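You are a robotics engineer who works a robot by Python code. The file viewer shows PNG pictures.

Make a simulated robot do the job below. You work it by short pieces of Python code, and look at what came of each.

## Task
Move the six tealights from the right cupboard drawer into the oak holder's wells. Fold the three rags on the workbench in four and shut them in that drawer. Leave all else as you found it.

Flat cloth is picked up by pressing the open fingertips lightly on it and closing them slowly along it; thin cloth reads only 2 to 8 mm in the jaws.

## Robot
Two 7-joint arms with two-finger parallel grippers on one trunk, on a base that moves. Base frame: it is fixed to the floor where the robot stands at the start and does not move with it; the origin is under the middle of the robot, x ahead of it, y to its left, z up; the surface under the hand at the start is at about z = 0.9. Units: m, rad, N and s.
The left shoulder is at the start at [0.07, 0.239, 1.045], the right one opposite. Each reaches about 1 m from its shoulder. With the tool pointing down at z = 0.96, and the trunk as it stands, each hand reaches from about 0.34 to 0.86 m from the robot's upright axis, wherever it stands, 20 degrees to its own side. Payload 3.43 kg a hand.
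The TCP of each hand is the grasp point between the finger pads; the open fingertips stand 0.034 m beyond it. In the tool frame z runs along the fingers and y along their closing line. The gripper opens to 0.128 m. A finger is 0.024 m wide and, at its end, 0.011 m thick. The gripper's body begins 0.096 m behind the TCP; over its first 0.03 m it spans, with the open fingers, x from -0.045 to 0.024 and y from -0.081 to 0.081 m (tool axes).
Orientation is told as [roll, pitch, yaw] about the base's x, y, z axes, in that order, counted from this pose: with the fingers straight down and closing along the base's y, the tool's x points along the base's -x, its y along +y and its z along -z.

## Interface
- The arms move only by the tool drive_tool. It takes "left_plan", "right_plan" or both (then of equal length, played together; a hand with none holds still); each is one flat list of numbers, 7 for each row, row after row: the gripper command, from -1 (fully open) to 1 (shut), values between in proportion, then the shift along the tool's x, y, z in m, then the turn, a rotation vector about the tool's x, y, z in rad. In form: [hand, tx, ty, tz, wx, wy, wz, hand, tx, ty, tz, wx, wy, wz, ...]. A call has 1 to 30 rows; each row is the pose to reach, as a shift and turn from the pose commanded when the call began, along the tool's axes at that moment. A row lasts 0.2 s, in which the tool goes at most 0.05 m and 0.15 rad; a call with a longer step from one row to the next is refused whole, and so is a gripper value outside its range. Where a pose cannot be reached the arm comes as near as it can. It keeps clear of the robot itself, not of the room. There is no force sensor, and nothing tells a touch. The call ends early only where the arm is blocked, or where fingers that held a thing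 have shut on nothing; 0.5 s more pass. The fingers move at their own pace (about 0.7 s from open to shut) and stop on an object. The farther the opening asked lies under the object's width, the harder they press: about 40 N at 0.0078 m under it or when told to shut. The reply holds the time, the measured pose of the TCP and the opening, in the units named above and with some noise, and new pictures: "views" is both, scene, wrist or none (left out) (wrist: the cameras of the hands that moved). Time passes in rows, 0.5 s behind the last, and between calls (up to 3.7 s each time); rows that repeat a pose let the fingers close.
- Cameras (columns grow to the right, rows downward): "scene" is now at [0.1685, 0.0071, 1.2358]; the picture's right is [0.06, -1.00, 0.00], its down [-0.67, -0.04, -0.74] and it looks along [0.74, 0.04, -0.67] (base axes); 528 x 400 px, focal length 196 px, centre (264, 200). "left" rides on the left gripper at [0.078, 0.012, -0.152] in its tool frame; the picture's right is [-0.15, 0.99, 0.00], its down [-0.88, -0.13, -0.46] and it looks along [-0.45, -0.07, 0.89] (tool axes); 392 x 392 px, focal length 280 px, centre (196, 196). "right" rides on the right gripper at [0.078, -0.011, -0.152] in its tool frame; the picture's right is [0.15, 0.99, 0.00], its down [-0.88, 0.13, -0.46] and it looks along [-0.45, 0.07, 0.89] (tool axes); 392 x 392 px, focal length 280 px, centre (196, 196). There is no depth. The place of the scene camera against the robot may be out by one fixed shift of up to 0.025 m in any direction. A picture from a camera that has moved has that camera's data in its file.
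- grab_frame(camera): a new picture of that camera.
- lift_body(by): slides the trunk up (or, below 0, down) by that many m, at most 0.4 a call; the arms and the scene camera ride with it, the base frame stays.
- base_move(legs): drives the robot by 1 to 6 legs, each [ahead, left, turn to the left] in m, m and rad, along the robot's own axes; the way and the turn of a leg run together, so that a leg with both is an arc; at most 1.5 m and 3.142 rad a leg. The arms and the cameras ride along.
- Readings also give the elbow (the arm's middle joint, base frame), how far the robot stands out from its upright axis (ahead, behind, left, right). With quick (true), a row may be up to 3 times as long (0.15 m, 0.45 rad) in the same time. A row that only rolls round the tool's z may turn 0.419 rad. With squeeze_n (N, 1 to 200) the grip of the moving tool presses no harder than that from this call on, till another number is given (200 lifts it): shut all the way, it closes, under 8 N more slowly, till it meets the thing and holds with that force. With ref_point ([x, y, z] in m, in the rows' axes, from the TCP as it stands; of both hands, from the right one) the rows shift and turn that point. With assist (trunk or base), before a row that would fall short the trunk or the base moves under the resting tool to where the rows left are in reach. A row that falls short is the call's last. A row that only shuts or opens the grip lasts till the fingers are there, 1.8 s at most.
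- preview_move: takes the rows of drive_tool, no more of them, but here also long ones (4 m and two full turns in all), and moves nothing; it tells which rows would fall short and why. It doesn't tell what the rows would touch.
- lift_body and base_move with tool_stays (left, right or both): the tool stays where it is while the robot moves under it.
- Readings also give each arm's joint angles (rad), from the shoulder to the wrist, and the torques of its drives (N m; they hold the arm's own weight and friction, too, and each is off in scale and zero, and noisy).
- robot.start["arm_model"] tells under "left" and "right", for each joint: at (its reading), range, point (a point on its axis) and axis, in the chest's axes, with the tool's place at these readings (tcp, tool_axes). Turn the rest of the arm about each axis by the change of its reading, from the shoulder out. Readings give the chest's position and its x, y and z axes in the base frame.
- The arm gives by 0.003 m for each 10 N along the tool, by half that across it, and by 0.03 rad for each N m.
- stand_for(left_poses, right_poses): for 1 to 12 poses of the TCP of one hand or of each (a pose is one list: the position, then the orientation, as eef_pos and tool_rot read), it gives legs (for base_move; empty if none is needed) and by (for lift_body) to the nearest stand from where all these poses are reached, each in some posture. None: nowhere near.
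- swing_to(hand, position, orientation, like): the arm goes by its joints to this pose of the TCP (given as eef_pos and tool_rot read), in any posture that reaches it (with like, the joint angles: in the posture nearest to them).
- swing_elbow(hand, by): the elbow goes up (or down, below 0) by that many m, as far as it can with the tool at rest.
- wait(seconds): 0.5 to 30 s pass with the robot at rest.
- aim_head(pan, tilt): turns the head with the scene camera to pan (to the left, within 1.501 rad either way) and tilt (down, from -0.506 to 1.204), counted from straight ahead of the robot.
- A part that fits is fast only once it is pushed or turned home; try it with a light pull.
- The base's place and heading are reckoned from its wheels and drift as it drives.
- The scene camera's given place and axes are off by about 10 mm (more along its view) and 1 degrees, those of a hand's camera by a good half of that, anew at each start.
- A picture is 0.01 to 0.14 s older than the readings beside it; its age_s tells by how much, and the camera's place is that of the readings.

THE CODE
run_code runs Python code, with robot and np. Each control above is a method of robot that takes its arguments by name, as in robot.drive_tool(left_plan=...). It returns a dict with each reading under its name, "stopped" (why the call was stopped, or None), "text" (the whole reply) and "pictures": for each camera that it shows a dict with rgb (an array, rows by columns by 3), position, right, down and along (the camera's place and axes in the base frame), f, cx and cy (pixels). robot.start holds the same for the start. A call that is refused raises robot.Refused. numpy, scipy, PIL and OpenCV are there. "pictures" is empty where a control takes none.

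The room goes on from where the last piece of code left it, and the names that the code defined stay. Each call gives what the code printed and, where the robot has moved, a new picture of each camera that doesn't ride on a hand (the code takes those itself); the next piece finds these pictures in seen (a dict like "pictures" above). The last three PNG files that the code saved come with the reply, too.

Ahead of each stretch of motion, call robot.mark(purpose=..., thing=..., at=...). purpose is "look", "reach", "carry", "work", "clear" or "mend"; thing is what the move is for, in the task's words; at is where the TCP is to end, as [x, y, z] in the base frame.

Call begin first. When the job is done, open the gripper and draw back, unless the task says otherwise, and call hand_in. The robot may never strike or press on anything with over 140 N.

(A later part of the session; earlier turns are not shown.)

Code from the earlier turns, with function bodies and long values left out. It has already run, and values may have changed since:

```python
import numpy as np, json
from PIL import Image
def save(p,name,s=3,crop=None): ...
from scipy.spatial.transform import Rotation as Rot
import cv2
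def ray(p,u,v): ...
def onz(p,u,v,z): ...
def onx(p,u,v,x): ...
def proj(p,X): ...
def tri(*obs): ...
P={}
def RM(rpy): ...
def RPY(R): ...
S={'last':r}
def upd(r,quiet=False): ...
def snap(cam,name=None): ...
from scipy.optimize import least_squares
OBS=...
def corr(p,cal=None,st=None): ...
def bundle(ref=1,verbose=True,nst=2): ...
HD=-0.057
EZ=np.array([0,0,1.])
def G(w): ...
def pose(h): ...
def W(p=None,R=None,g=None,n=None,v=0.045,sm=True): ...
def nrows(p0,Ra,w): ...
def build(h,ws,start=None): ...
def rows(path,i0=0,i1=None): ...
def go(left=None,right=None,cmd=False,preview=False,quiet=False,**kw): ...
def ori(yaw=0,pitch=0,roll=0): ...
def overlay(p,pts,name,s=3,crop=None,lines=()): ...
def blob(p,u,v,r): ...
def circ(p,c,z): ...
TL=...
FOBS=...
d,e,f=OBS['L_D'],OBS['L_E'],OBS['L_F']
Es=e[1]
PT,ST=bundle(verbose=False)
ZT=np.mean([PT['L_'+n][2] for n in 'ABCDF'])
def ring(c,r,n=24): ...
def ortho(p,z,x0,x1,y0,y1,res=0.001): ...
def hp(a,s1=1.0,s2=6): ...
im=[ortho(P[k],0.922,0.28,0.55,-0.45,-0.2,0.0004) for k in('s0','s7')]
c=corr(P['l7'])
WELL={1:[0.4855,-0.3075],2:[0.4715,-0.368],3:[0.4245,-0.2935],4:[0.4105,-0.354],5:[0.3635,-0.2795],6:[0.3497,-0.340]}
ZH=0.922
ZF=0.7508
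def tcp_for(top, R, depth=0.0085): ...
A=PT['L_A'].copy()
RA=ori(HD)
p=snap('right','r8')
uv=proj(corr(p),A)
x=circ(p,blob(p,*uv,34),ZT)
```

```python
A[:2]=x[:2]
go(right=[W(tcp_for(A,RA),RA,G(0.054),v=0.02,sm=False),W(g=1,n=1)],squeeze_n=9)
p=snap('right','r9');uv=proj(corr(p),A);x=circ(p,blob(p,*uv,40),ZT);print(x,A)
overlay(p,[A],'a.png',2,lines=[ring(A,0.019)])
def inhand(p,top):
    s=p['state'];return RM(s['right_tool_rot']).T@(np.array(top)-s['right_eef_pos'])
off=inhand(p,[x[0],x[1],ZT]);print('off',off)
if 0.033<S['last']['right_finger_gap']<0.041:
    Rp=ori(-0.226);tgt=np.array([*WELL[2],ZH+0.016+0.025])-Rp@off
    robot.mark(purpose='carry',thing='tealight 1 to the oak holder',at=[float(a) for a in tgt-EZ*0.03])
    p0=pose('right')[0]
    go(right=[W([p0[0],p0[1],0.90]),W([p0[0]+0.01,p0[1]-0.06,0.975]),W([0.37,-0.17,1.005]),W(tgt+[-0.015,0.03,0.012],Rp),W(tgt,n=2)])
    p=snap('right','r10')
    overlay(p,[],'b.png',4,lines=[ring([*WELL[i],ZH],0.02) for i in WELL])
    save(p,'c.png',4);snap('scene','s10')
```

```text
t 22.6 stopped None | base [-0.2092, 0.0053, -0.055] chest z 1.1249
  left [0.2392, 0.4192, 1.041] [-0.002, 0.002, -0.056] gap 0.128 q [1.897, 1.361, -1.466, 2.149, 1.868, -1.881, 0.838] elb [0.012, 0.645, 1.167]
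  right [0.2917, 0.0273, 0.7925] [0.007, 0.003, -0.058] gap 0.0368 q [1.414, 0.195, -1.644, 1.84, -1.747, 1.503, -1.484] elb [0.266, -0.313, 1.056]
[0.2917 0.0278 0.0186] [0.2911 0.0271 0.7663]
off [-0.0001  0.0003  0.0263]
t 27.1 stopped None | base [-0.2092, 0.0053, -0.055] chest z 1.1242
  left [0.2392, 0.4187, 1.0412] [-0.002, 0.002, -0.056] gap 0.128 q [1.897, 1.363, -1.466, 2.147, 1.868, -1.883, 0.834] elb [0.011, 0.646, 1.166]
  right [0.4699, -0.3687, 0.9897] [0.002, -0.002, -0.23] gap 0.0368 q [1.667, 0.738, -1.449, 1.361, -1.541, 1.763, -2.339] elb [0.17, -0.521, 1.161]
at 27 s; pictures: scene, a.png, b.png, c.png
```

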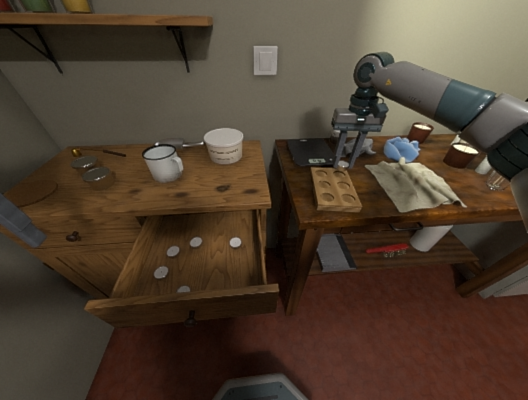

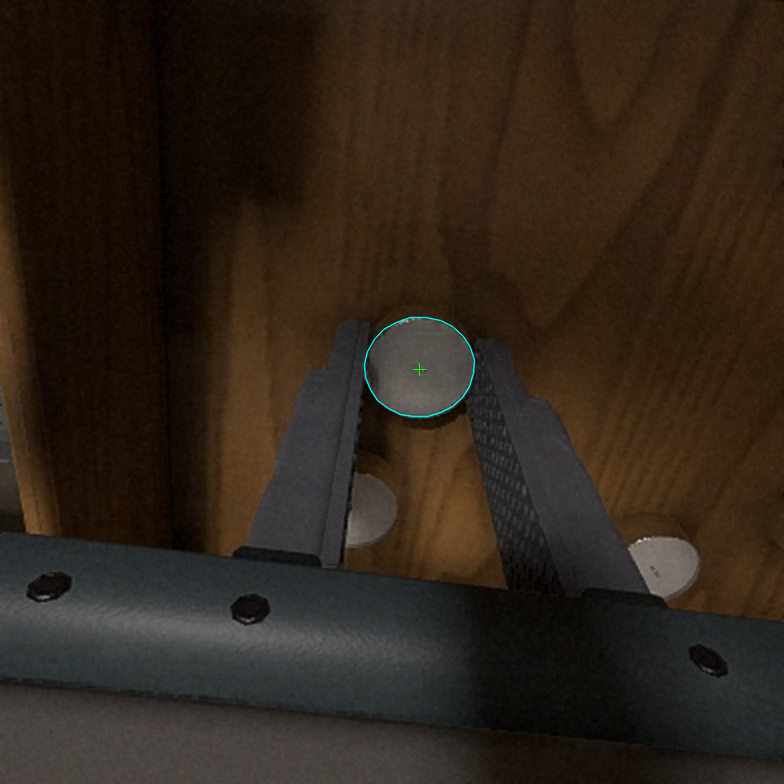

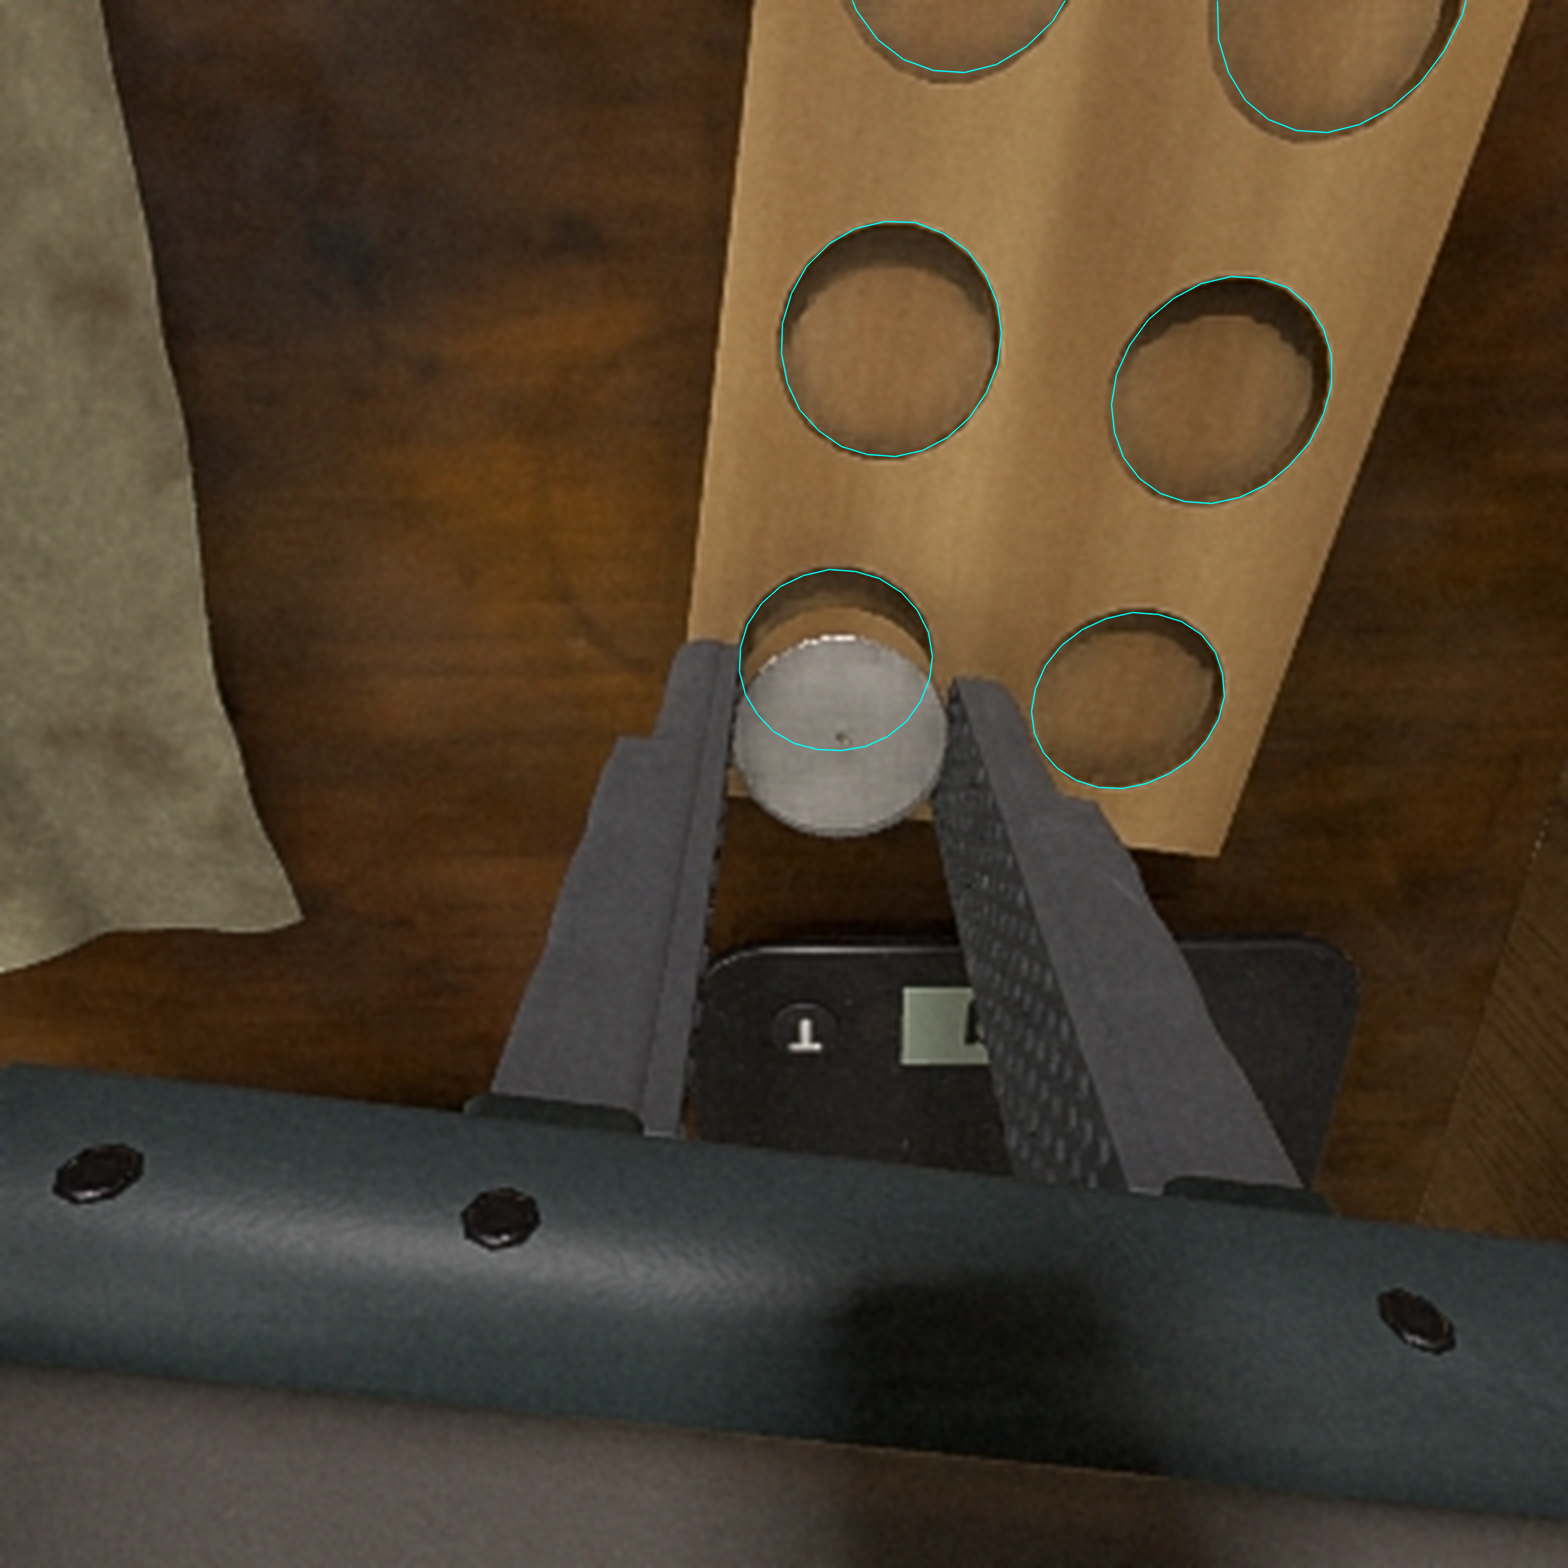

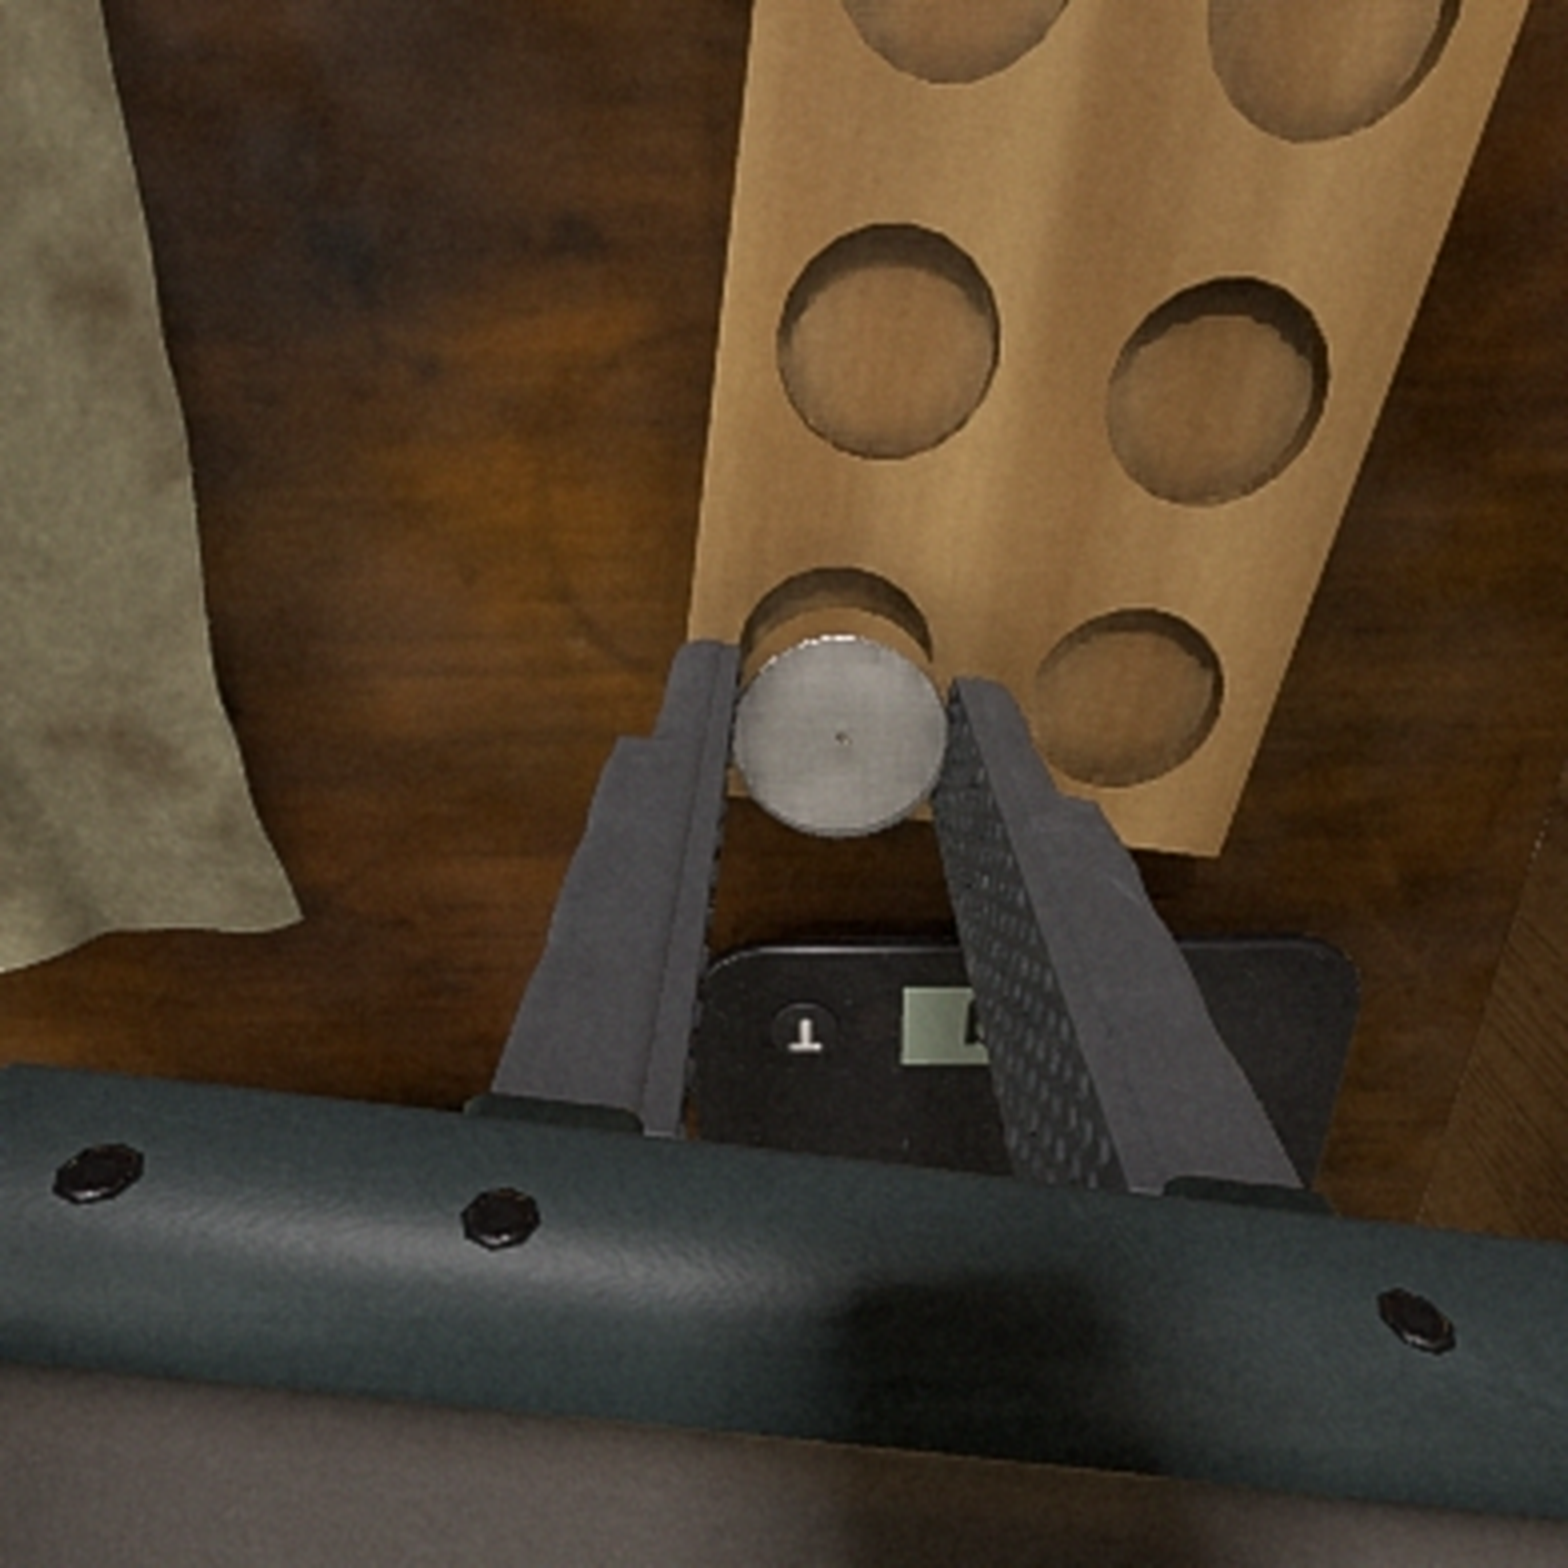

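```python
from scipy.ndimage import map_coordinates
def rimscore(g,c,w,r,mask=None):
    a=np.linspace(0,2*np.pi,72,endpoint=False);d=np.stack([np.cos(a),np.sin(a),0*a],1);w=np.array([w[0],w[1],ZH])
    o=proj(c,w+d*(r+0.0007))-0.5;i=proj(c,w+d*(r-0.0007))-0.5
    ok=(o[:,0]>1)&(o[:,1]>1)&(o[:,0]<390)&(o[:,1]<265)
    if mask is not None: ok&=mask[np.clip(o[:,1].astype(int),0,391),np.clip(o[:,0].astype(int),0,391)]&mask[np.clip(i[:,1].astype(int),0,391),np.clip(i[:,0].astype(int),0,391)]
    df=map_coordinates(g,o.T[::-1],order=1)-map_coordinates(g,i.T[::-1],order=1)
    return np.sum(np.clip(df,-0.25,0.25)[ok])
def hmask():
    m=np.ones((392,392),np.uint8)
    cv2.fillPoly(m,[(np.array([[670,630],[745,630],[760,640],[790,598],[880,598],[930,645],[1020,670],[1110,790],[1330,1200],[470,1120],[605,730]])/4).astype(np.int32)],0)
    return m>0
def grid(x): 
    ex=np.array([np.cos(x[2]),np.sin(x[2])]);ey=np.array([-ex[1],ex[0]])
    return {k:x[:2]+ex*a*x[3]+ey*b*x[3] for k,(a,b) in {1:(1,.5),2:(1,-.5),3:(0,.5),4:(0,-.5),5:(-1,.5),6:(-1,-.5)}.items()}
from scipy.optimize import minimize
def fitwells(p,x0,free,full=False):
    g=np.log(np.asarray(p['rgb']).astype(np.float32).mean(2)+5);c=corr(p);m=hmask();sc=np.array([1e-3,1e-3,1e-2,5e-4,5e-4])
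    def f(d):
        x=x0+np.r_[d,np.zeros(5-len(d))]*sc;Wl=grid(x);return -sum(rimscore(g,c,Wl[k],x[4],m) for k in free)
    n=5 if full else 2
    o=minimize(f,np.zeros(n),method='Nelder-Mead',options=dict(initial_simplex=np.vstack([np.zeros(n),np.eye(n)*0.7])))
    return x0+np.r_[o.x,np.zeros(5-n)]*sc
HX=fitwells(P['r10'],np.array([0.4178,-0.324,-0.226,0.0617,0.02]),[1,2,3,4,5,6],True);print(HX,grid(HX))
def heldoff(p,zt):
    # centre of the held tealight's top, in tool axes
    s=p['state'];top=np.array(s['right_eef_pos'])+RM(s['right_tool_rot'])@zt
    uv=proj(corr(p),top);x=circ(p,blob(p,*uv,40),top[2]);return inhand(p,[x[0],x[1],top[2]]),x[2]
off2,rr=heldoff(P['r10'],off);print(off2,rr)
```

```text
[ 0.4177 -0.3242 -0.2245  0.0617  0.0205] {1: array([ 0.4848, -0.3078]), 2: array([ 0.471, -0.368]), 3: array([ 0.4246, -0.2941]), 4: array([ 0.4109, -0.3543]), 5: array([ 0.3644, -0.2804]), 6: array([ 0.3507, -0.3405])}
[0.0004 0.0004 0.0263] 0.0188596022843565
at 27 s; pictures: none, as the robot has not moved
```

```python
Rp=pose('right')[1]
tgt=np.array([*grid(HX)[2],ZH+0.016-0.0045])-Rp@off2
go(right=[W(tgt+EZ*0.010,v=0.015),W(tgt,n=3)])
print(tgt,pose('right')[0]-tgt)
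p=snap('right','r11');print(heldoff(p,off2), fitwells(p,HX,[1,3,4]))
save(p,'a.png',8,(130,110,290,240))
```

```text
t 28.5 stopped None | base [-0.2092, 0.0053, -0.055] chest z 1.1242
  left [0.2392, 0.4186, 1.0412] [-0.002, 0.002, -0.056] gap 0.128 q [1.897, 1.363, -1.466, 2.147, 1.868, -1.883, 0.834] elb [0.011, 0.646, 1.166]
  right [0.4712, -0.3678, 0.9595] [0.002, -0.002, -0.23] gap 0.0368 q [1.623, 0.744, -1.457, 1.375, -1.564, 1.721, -2.334] elb [0.17, -0.523, 1.146]
[ 0.4713 -0.3685  0.9598] [-0.0001  0.0007 -0.0003]
(array([0.0003, 0.0001, 0.0263]), np.float64(0.01869851346411983)) [ 0.4176 -0.3247 -0.2245  0.0617  0.0205]
at 29 s; pictures: scene, a.png
```

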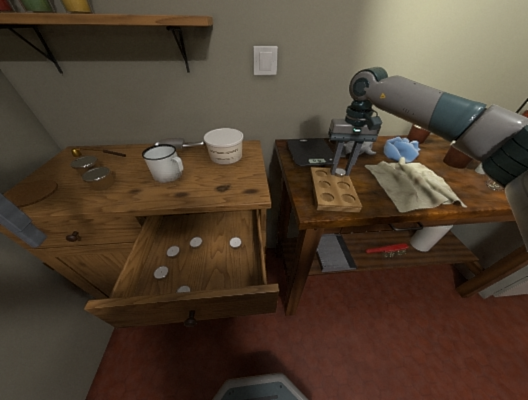

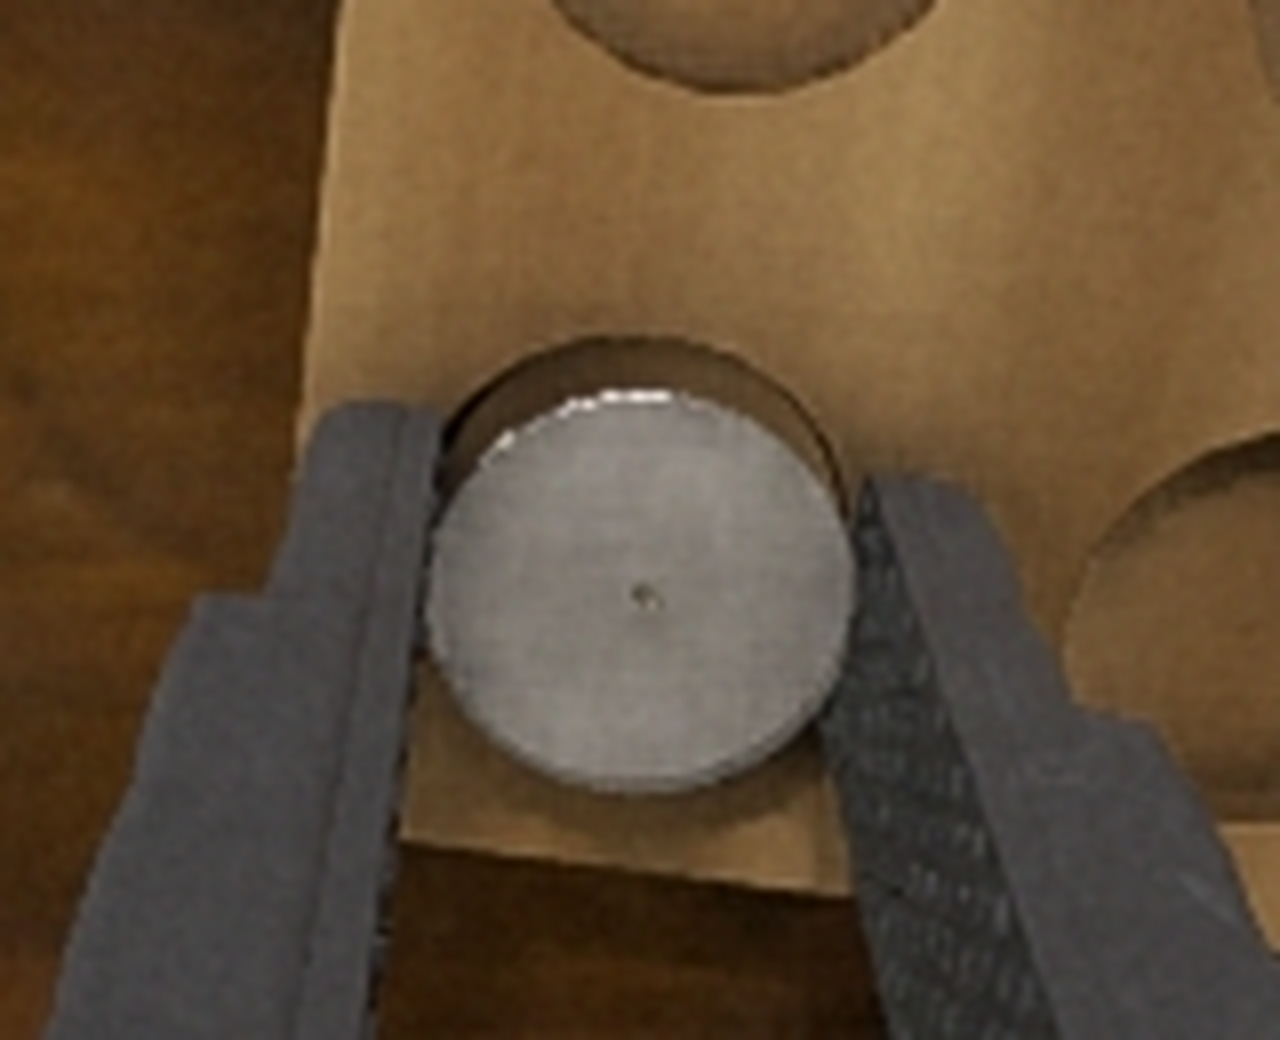

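```python
robot.mark(purpose='clear',thing='tealight 1',at=[float(a) for a in tgt+EZ*0.04])
go(right=[W(g=G(0.05),n=1)],quiet=True)
p=snap('right','r12');print(heldoff(p,off2),S['last']['right_finger_gap'])
save(p,'a.png',8,(130,110,290,240))
def reach(name,R,label):
    T=PT['L_'+name].copy();T[2]=ZT;g=tcp_for(T,R,0.008);p0=pose('right')[0]
    robot.mark(purpose='reach',thing=label,at=[float(a) for a in g])
    hv=g-R[:,2]*0.033
    up=g-R[:,2]*0.17
    ws=[W(p0+EZ*0.035,v=0.035),W([min(p0[0],0.37)-0.02,-0.19,1.0],g=G(0.058)),W(up+[0,-0.03,0.01],R),W(g-R[:,2]*0.10),W(hv,v=0.035)]
    # spread the turn over the way
    Ra=pose('right')[1];ws[1]['R']=Ra@Rot.from_rotvec(Rot.from_matrix(Ra.T@R).as_rotvec()*0.4).as_matrix()
    r=go(right=ws,preview=True)
    if 'every row is in reach' not in r['text']: return None
    go(right=ws)
    p=snap('right');uv=proj(corr(p),T);x=circ(p,blob(p,*uv,34),ZT);print('seen',x,'planned',T)
    overlay(p,[T],'b.png',2,lines=[ring(T,0.019)])
    return np.array([x[0],x[1],ZT])
RB=ori(HD,-0.15)
TB=reach('B',RB,'tealight 2')
```

```text
(array([ 0.0014, -0.0004,  0.0263]), np.float64(0.018506960223715688)) 0.0499
rows 14 every row is in reach
t 32.8 stopped None | base [-0.2092, 0.0053, -0.055] chest z 1.1243
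  left [0.2392, 0.4192, 1.041] [-0.002, 0.002, -0.056] gap 0.128 q [1.897, 1.361, -1.466, 2.149, 1.869, -1.883, 0.838] elb [0.012, 0.645, 1.167]
  right [0.3452, 0.0067, 0.8232] [-0.002, -0.15, -0.052] gap 0.057 q [1.468, 0.23, -1.627, 1.831, -1.841, 1.527, -1.531] elb [0.267, -0.328, 1.079]
seen [0.3556 0.0067 0.0186] planned [0.3557 0.007  0.7663]
at 33 s; pictures: scene, a.png, b.png
```

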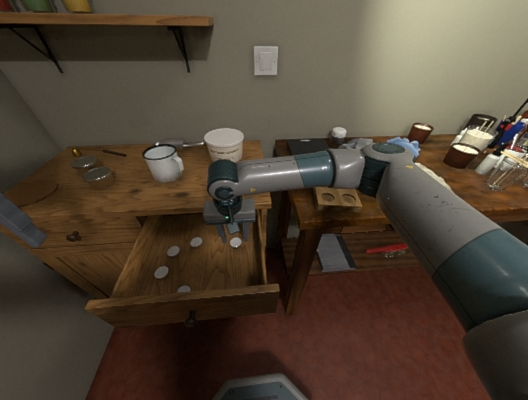

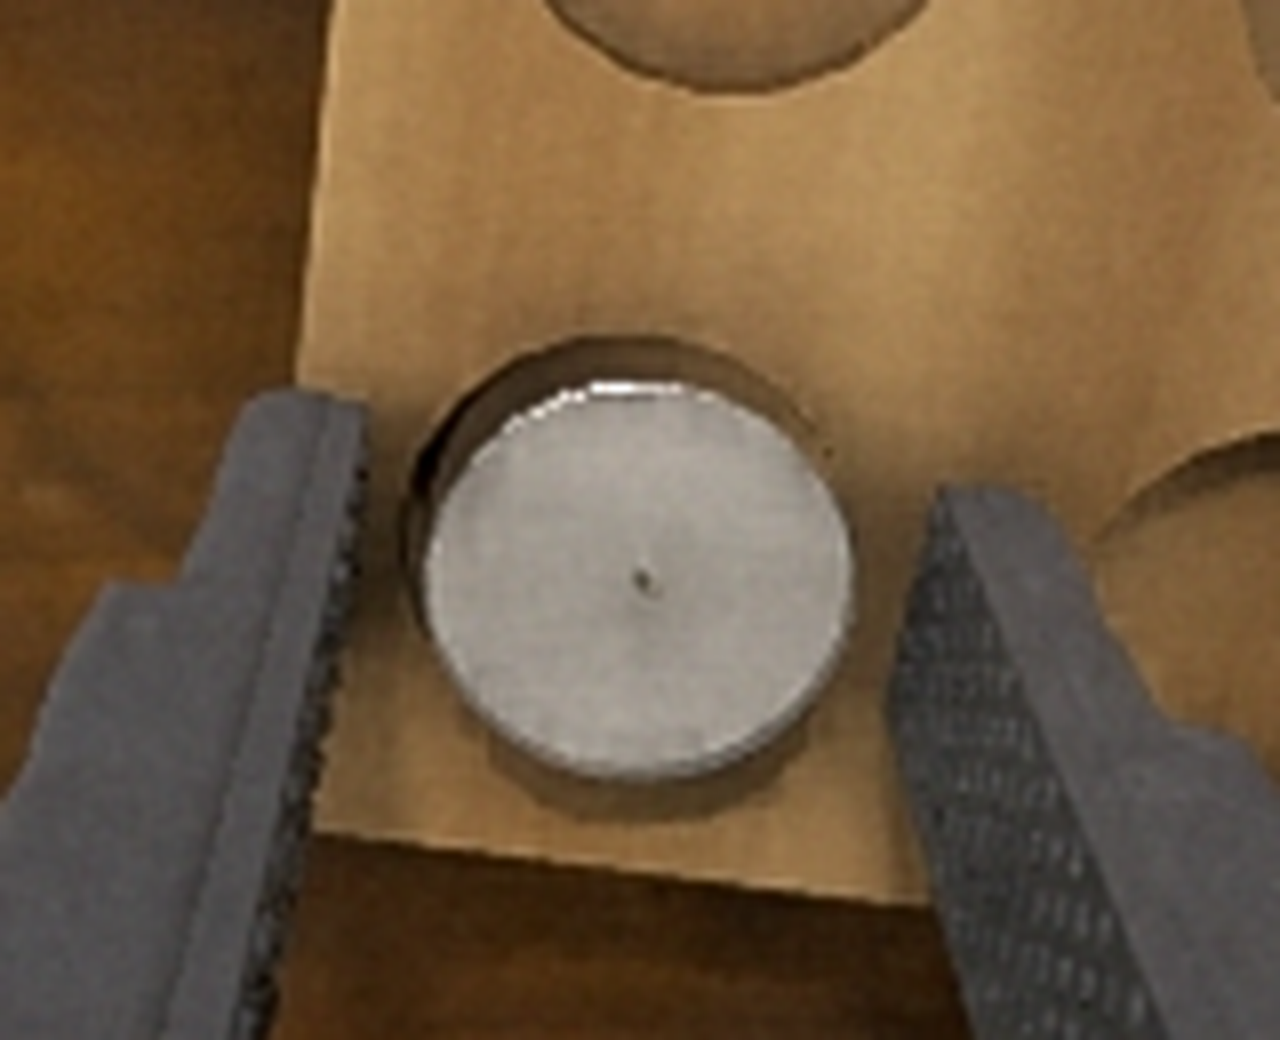

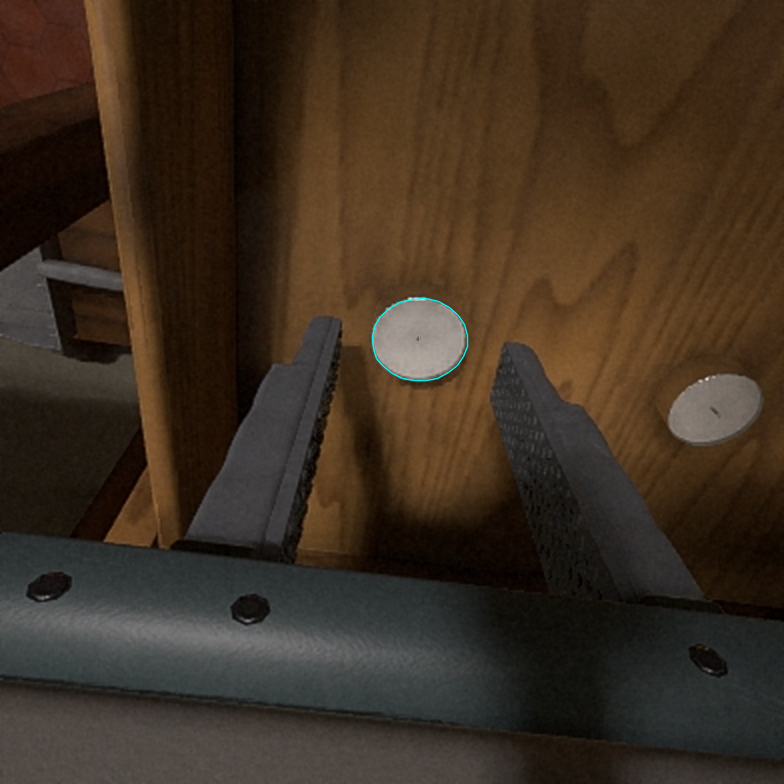

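```python
FREE=[1,3,4,5,6]
def pick(T,R):
    g=tcp_for(T,R,0.008)
    go(right=[W(g,R,G(0.054),v=0.02,sm=False),W(g=1,n=1)],squeeze_n=9,quiet=True)
    p=snap('right');uv=proj(corr(p),T);x=circ(p,blob(p,*uv,40),ZT)
    off=inhand(p,[x[0],x[1],ZT]);print('gap',S['last']['right_finger_gap'],'off',off,'r',x[2],'err',pose('right')[0]-g)
    assert 0.033<S['last']['right_finger_gap']<0.041
    return off
def carry(off,R,k,label,yaw=-0.15):
    y0=np.arctan2(-R[0,1],R[1,1]);Rp=Rot.from_euler('z',yaw-y0).as_matrix()@R
    tgt=np.array([*grid(HX)[k],ZH+0.016+0.022])-Rp@off
    robot.mark(purpose='carry',thing=label+' to the oak holder',at=[float(a) for a in tgt-EZ*0.027])
    p0=pose('right')[0];a=p0-R[:,2]*0.11;b=np.array([a[0],a[1]-0.06,0.975]);e=tgt+[-0.012,0.03,0.014];m=(b+e)/2;m[2]=1.005
    Rm=Rot.from_euler('z',(yaw-y0)*0.6).as_matrix()@R
    ws=[W(a),W(b,Rot.from_euler('z',(yaw-y0)*0.2).as_matrix()@R),W(m,Rm),W(e,Rp),W(tgt,n=2)]
    r=go(right=ws,preview=True);assert 'every row is in reach' in r['text']
    go(right=ws,quiet=True);return Rp
def place(off,Rp,k,name):
    global HX
    p=snap('right');h=fitwells(p,HX,FREE);o2,rr=heldoff(p,off);print('holder',h[:2],'off',o2,rr,'gap',S['last']['right_finger_gap'])
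    assert np.linalg.norm(h[:2]-HX[:2])<0.003 and np.linalg.norm(o2-off)<0.002
    tgt=np.array([*grid(h)[k],ZH+0.016-0.005])-Rp@o2
    go(right=[W(tgt+EZ*0.010,Rp,v=0.015),W(tgt,n=2)],quiet=True)
    p=snap('right');print('err',pose('right')[0]-tgt,heldoff(p,o2));save(p,name,6,(130,110,290,240))
    return tgt
def release(label):
    robot.mark(purpose='clear',thing=label,at=[float(a) for a in pose('right')[0]+EZ*0.04])
    go(right=[W(g=G(0.048),n=1)],quiet=True)
off=pick(TB,RB);Rp=carry(off,RB,1,'tealight 2');place(off,Rp,1,'a.png');FREE.remove(1)
```

```text
gap 0.0365 off [-0.001   0.0001  0.0267] r 0.018529610935075297 err [-0.0001 -0.0009  0.0006]
rows 14 every row is in reach
holder [ 0.4179 -0.3242] off [-0.0011 -0.0001  0.0267] 0.018873678671271765 gap 0.0365
err [-0.      0.      0.0008] (array([-0.0013, -0.0001,  0.0268]), np.float64(0.018698496518679993))
at 40 s; pictures: scene, a.png
```

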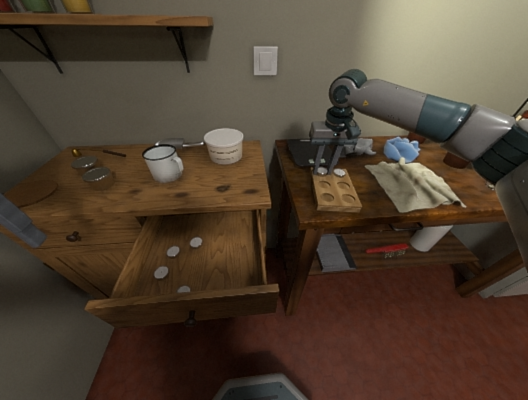

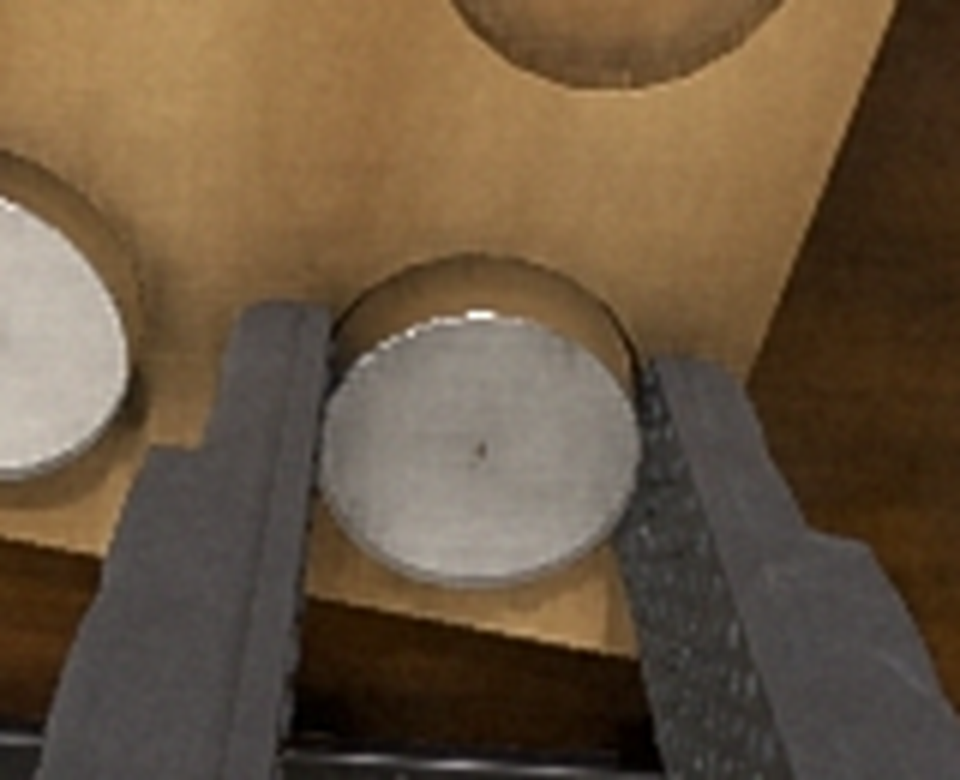

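```python
release('tealight 2')
RE=ori(HD,-0.21)
TE=reach('E',RE,'tealight 3')
if np.linalg.norm(TE-PT['L_E'])<0.004:
    off=pick(TE,RE);Rp=carry(off,RE,4,'tealight 3');place(off,Rp,4,'a.png');FREE.remove(4)
```

```text
rows 16 every row is in reach
t 44.7 stopped None | base [-0.2092, 0.0053, -0.055] chest z 1.1238
  left [0.239, 0.4192, 1.0411] [-0.002, 0.002, -0.056] gap 0.128 q [1.899, 1.36, -1.464, 2.149, 1.871, -1.885, 0.84] elb [0.013, 0.645, 1.167]
  right [0.3608, 0.1354, 0.8209] [-0.002, -0.213, -0.054] gap 0.0586 q [1.494, -0.072, -1.67, 1.55, -1.861, 1.489, -1.494] elb [0.275, -0.199, 1.089]
seen [0.376  0.1354 0.0188] planned [0.376  0.1355 0.7663]
gap 0.0368 off [-0.0014  0.0001  0.0266] r 0.018653379426335093 err [0.0001 0.0006 0.0005]
rows 18 every row is in reach
holder [ 0.4182 -0.3251] off [-0.0016  0.0001  0.0266] 0.018660459450909155 gap 0.0368
err [0.0002 0.0001 0.0018] (array([-0.0015,  0.    ,  0.0266]), np.float64(0.01870589037604824))
at 52 s; pictures: scene, b.png, a.png
```

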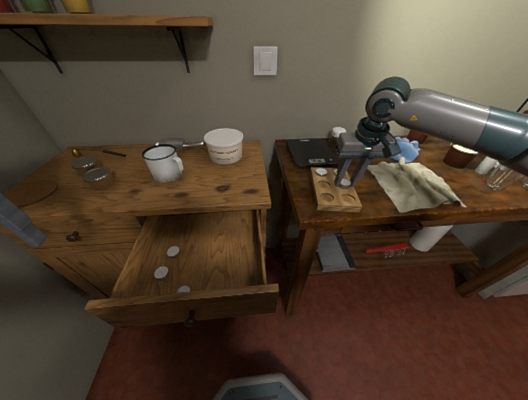

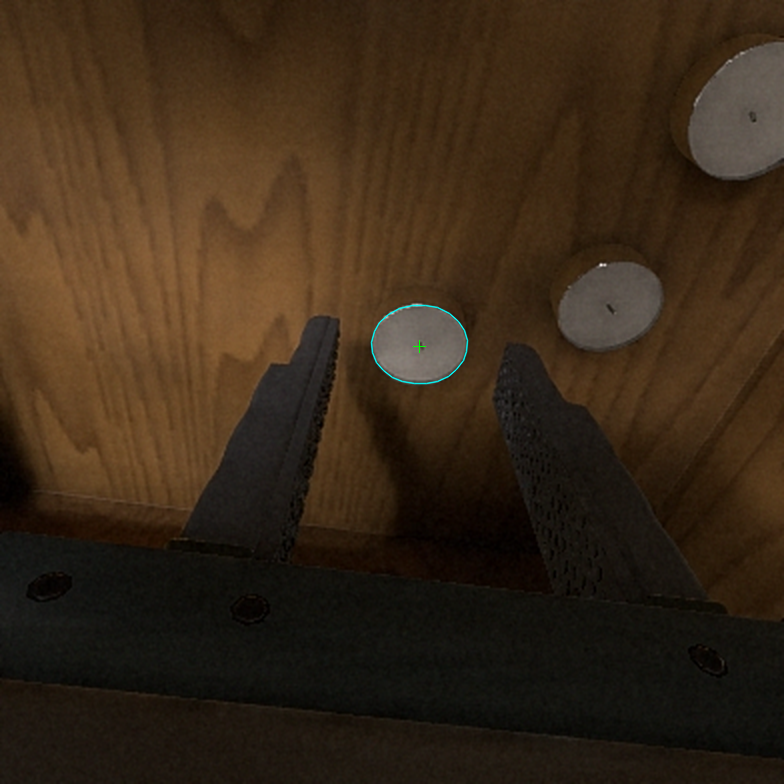

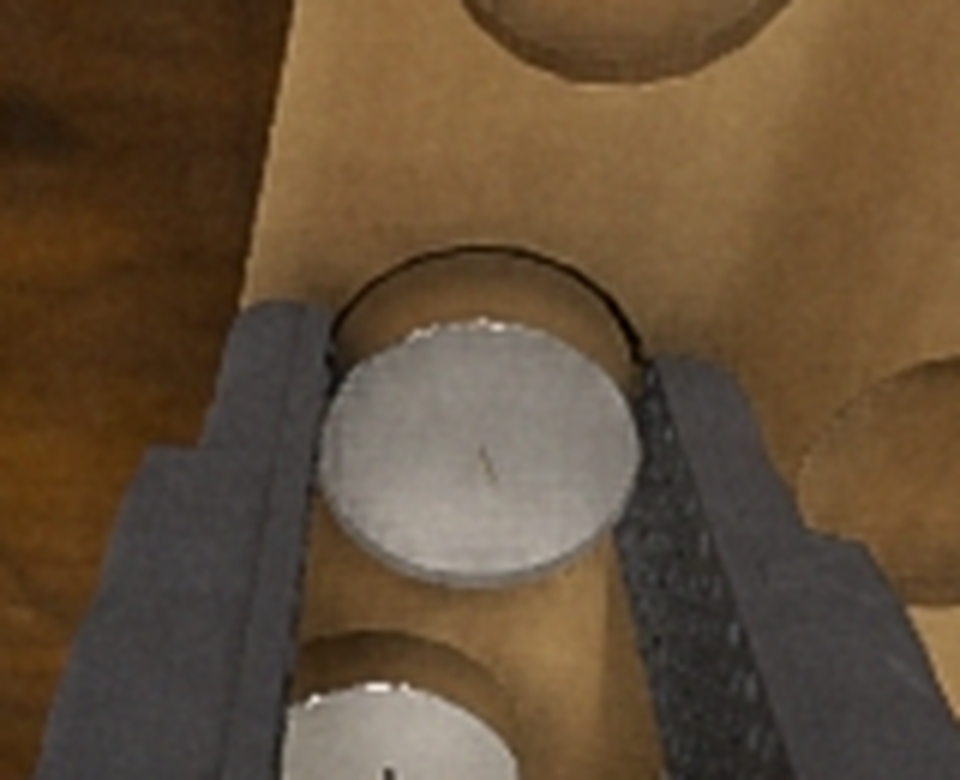

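```python
release('tealight 3')
save(snap('right'),'c.png',6,(130,110,290,240))
RD=ori(HD,-0.10)
TD=reach('D',RD,'tealight 4')
if TD is not None and np.linalg.norm(TD-PT['L_D'])<0.004:
    off=pick(TD,RD);Rp=carry(off,RD,3,'tealight 4');place(off,Rp,3,'a.png');FREE.remove(3)
```

```text
rows 18 every row is in reach
t 57.6 stopped None | base [-0.2092, 0.0053, -0.055] chest z 1.1241
  left [0.2392, 0.4193, 1.041] [-0.002, 0.002, -0.056] gap 0.128 q [1.899, 1.36, -1.464, 2.149, 1.869, -1.885, 0.841] elb [0.013, 0.645, 1.167]
  right [0.3456, 0.2059, 0.8244] [0.0, -0.103, -0.056] gap 0.0586 q [1.497, -0.241, -1.656, 1.316, -1.73, 1.484, -1.573] elb [0.263, -0.128, 1.092]
seen [0.3514 0.2039 0.0187] planned [0.3522 0.2053 0.7663]
gap 0.0368 off [-0.0004  0.0002  0.026 ] r 0.018617832712279177 err [-0.0001  0.0005  0.    ]
rows 18 every row is in reach
holder [ 0.418  -0.3243] off [ 0.     -0.0001  0.026 ] 0.018773844778772905 gap 0.0368
err [0.0001 0.     0.001 ] (array([-0.    , -0.0003,  0.026 ]), np.float64(0.018838756320241186))
at 65 s; pictures: scene, c.png, b.png, a.png
```

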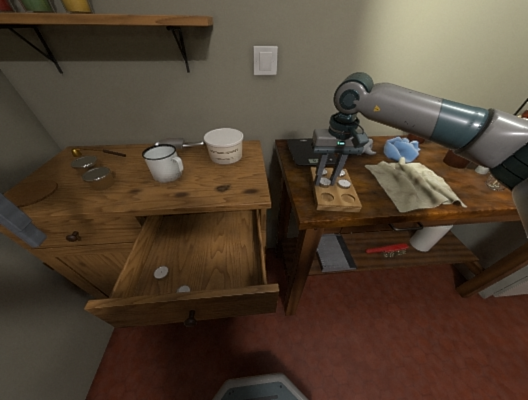

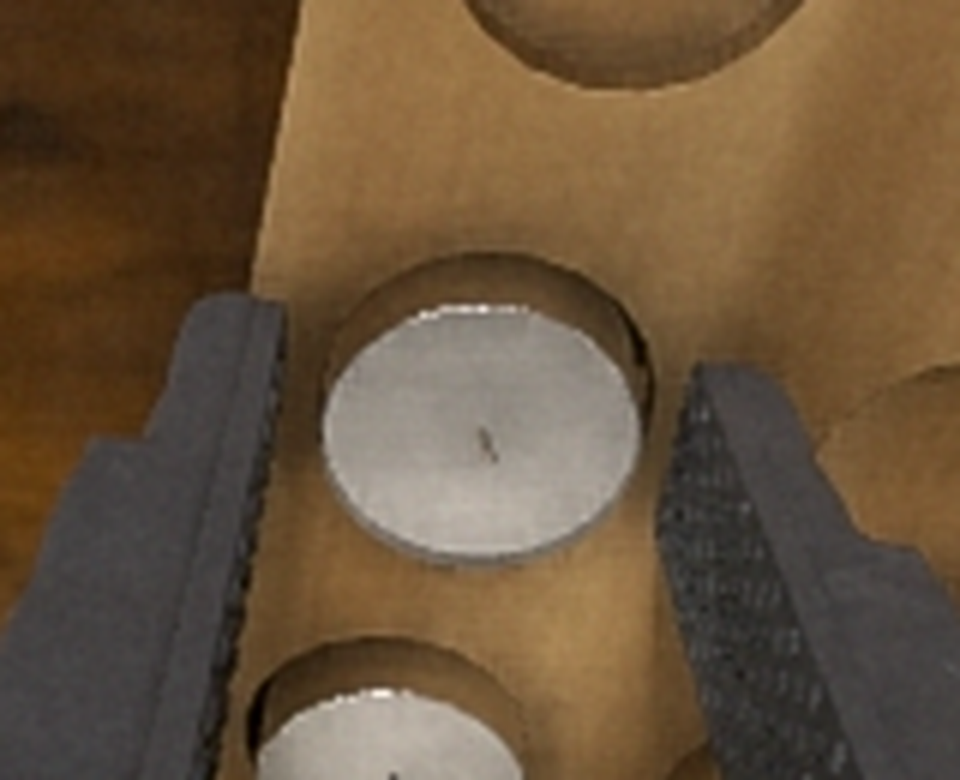

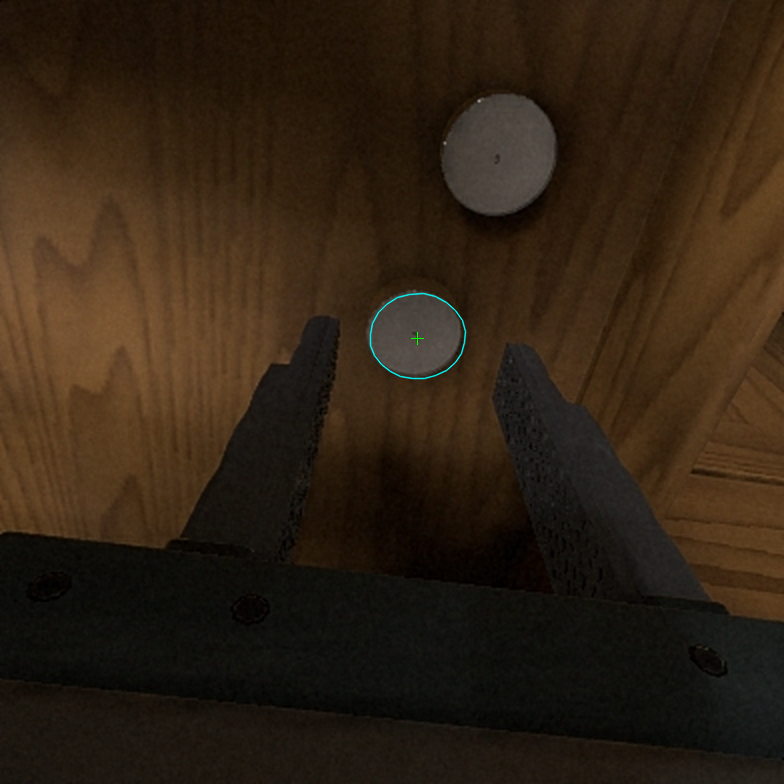

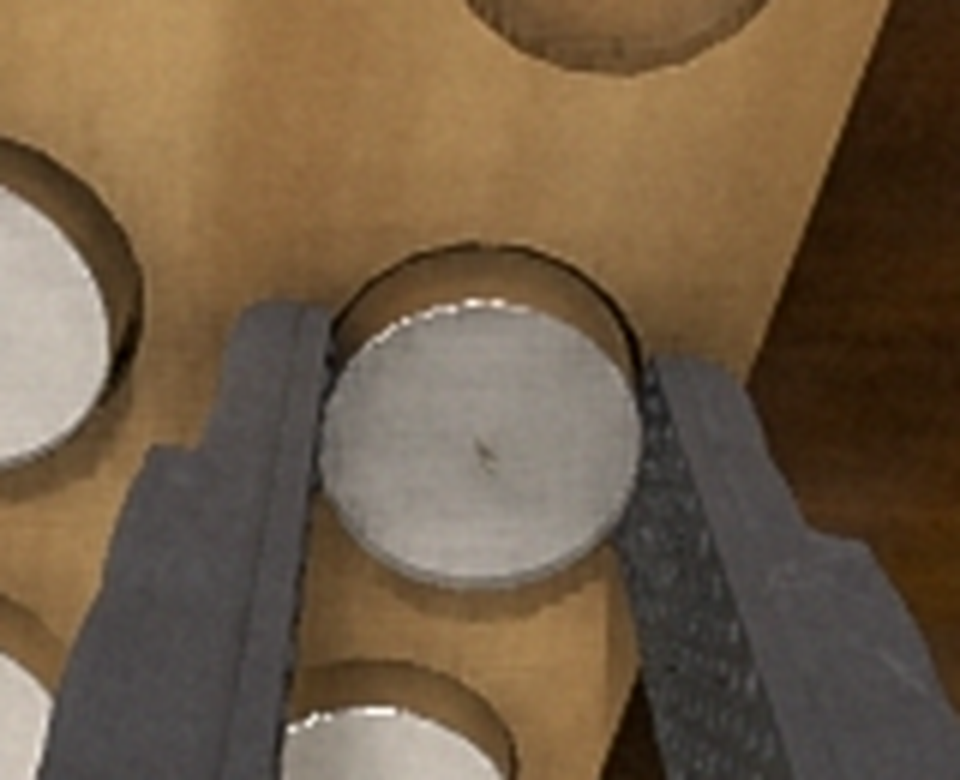

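```python
ks=[k for k in P if P[k]['cam']=='right' and abs(P[k]['state']['right_eef_pos'][1]-0.2059)<0.002 and P[k]['state']['right_eef_pos'][2]>0.82]
c=corr(P[ks[0]]);wall=[onz(c,735/2,8/2,ZF),onz(c,575/2,275/2,ZF)];print(ks,wall)
uv=proj(c,PT['L_F']);x=circ(P[ks[0]],blob(P[ks[0]],*uv,42),ZT);print(x);PT['L_F']=np.array([x[0],x[1],ZT])
release('tealight 4')
RF=ori(HD if wall[0][1]-x[1]>0.057 else 0.8,0)
TF=reach('F',RF,'tealight 5')
if TF is not None and np.linalg.norm(TF-PT['L_F'])<0.004:
    off=pick(TF,RF);Rp=carry(off,RF,6,'tealight 5');place(off,Rp,6,'a.png');FREE.remove(6)
```

```text
['r_38'] [array([0.2354, 0.2925, 0.7508]), array([0.326 , 0.2659, 0.7508])]
[0.2829 0.2251 0.0188]
rows 17 every row is in reach
t 69.7 stopped None | base [-0.2092, 0.0053, -0.055] chest z 1.1244
  left [0.239, 0.4193, 1.0411] [-0.002, 0.002, -0.056] gap 0.128 q [1.899, 1.36, -1.466, 2.15, 1.869, -1.883, 0.841] elb [0.013, 0.645, 1.167]
  right [0.2819, 0.2246, 0.8221] [-0.007, -0.005, -0.054] gap 0.0576 q [1.487, -0.276, -1.655, 1.386, -1.648, 1.501, -1.475] elb [0.258, -0.113, 1.088]
seen [0.2821 0.2256 0.019 ] planned [0.2829 0.2251 0.7663]
gap 0.0368 off [-0.0066  0.0064  0.0257] r 0.024336891116309132 err [-0.0004 -0.0002 -0.0003]
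rows 20 every row is in reach
holder [ 0.4173 -0.324 ] off [ 0.0005 -0.0001  0.0258] 0.01843617549912335 gap 0.0368
Traceback (most recent call last):
  File "code24", line 9, in <module>
    off=pick(TF,RF);Rp=carry(off,RF,6,'tealight 5');place(off,Rp,6,'a.png');FREE.remove(6)
                                                    ~~~~~^^^^^^^^^^^^^^^^^^
  File "code21", line 22, in place
    assert np.linalg.norm(h[:2]-HX[:2])<0.003 and np.linalg.norm(o2-off)<0.002
           ^^^^^^^^^^^^^^^^^^^^^^^^^^^^^^^^^^^^^^^^^^^^^^^^^^^^^^^^^^^^^^^^^^^
AssertionError
at 77 s; pictures: scene, b.png
```

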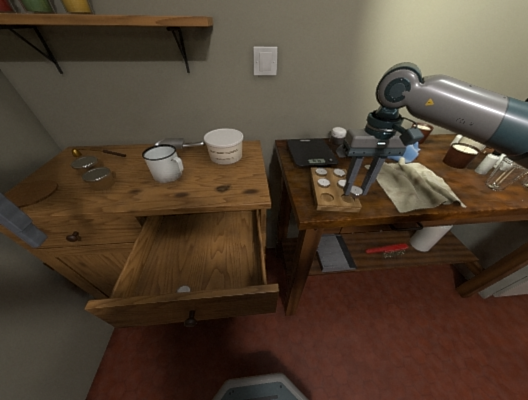

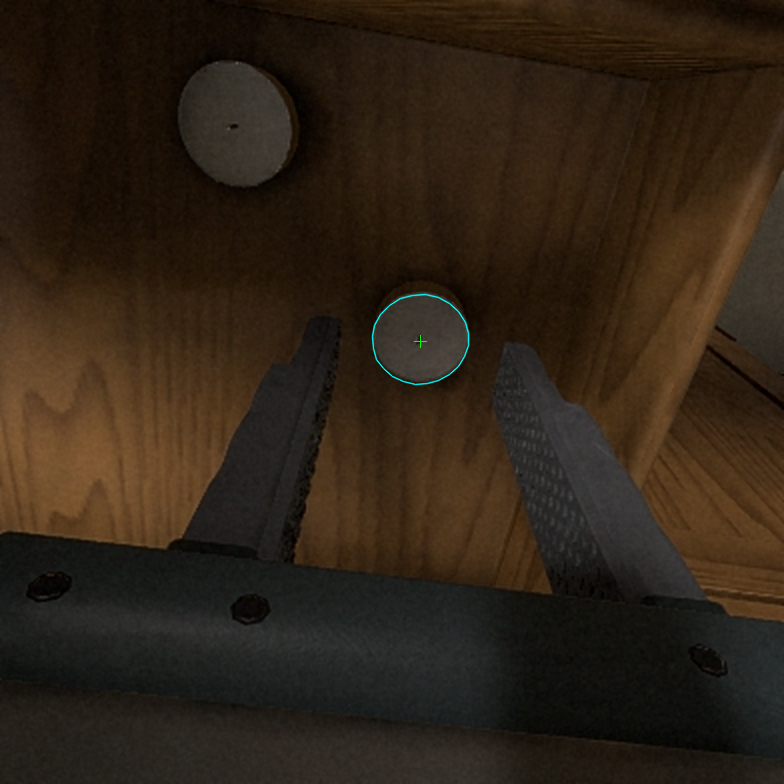

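```python
place(np.array([0.0005,-0.0001,0.0258]),Rp,6,'a.png');FREE.remove(6)
```

```text
holder [ 0.4173 -0.3239] off [ 0.0003 -0.      0.0258] 0.018719109584028712 gap 0.0368
err [-0.0007  0.0011  0.    ] (array([0.0002, 0.0001, 0.0258]), np.float64(0.018702059402372163))
at 78 s; pictures: scene, a.png
```

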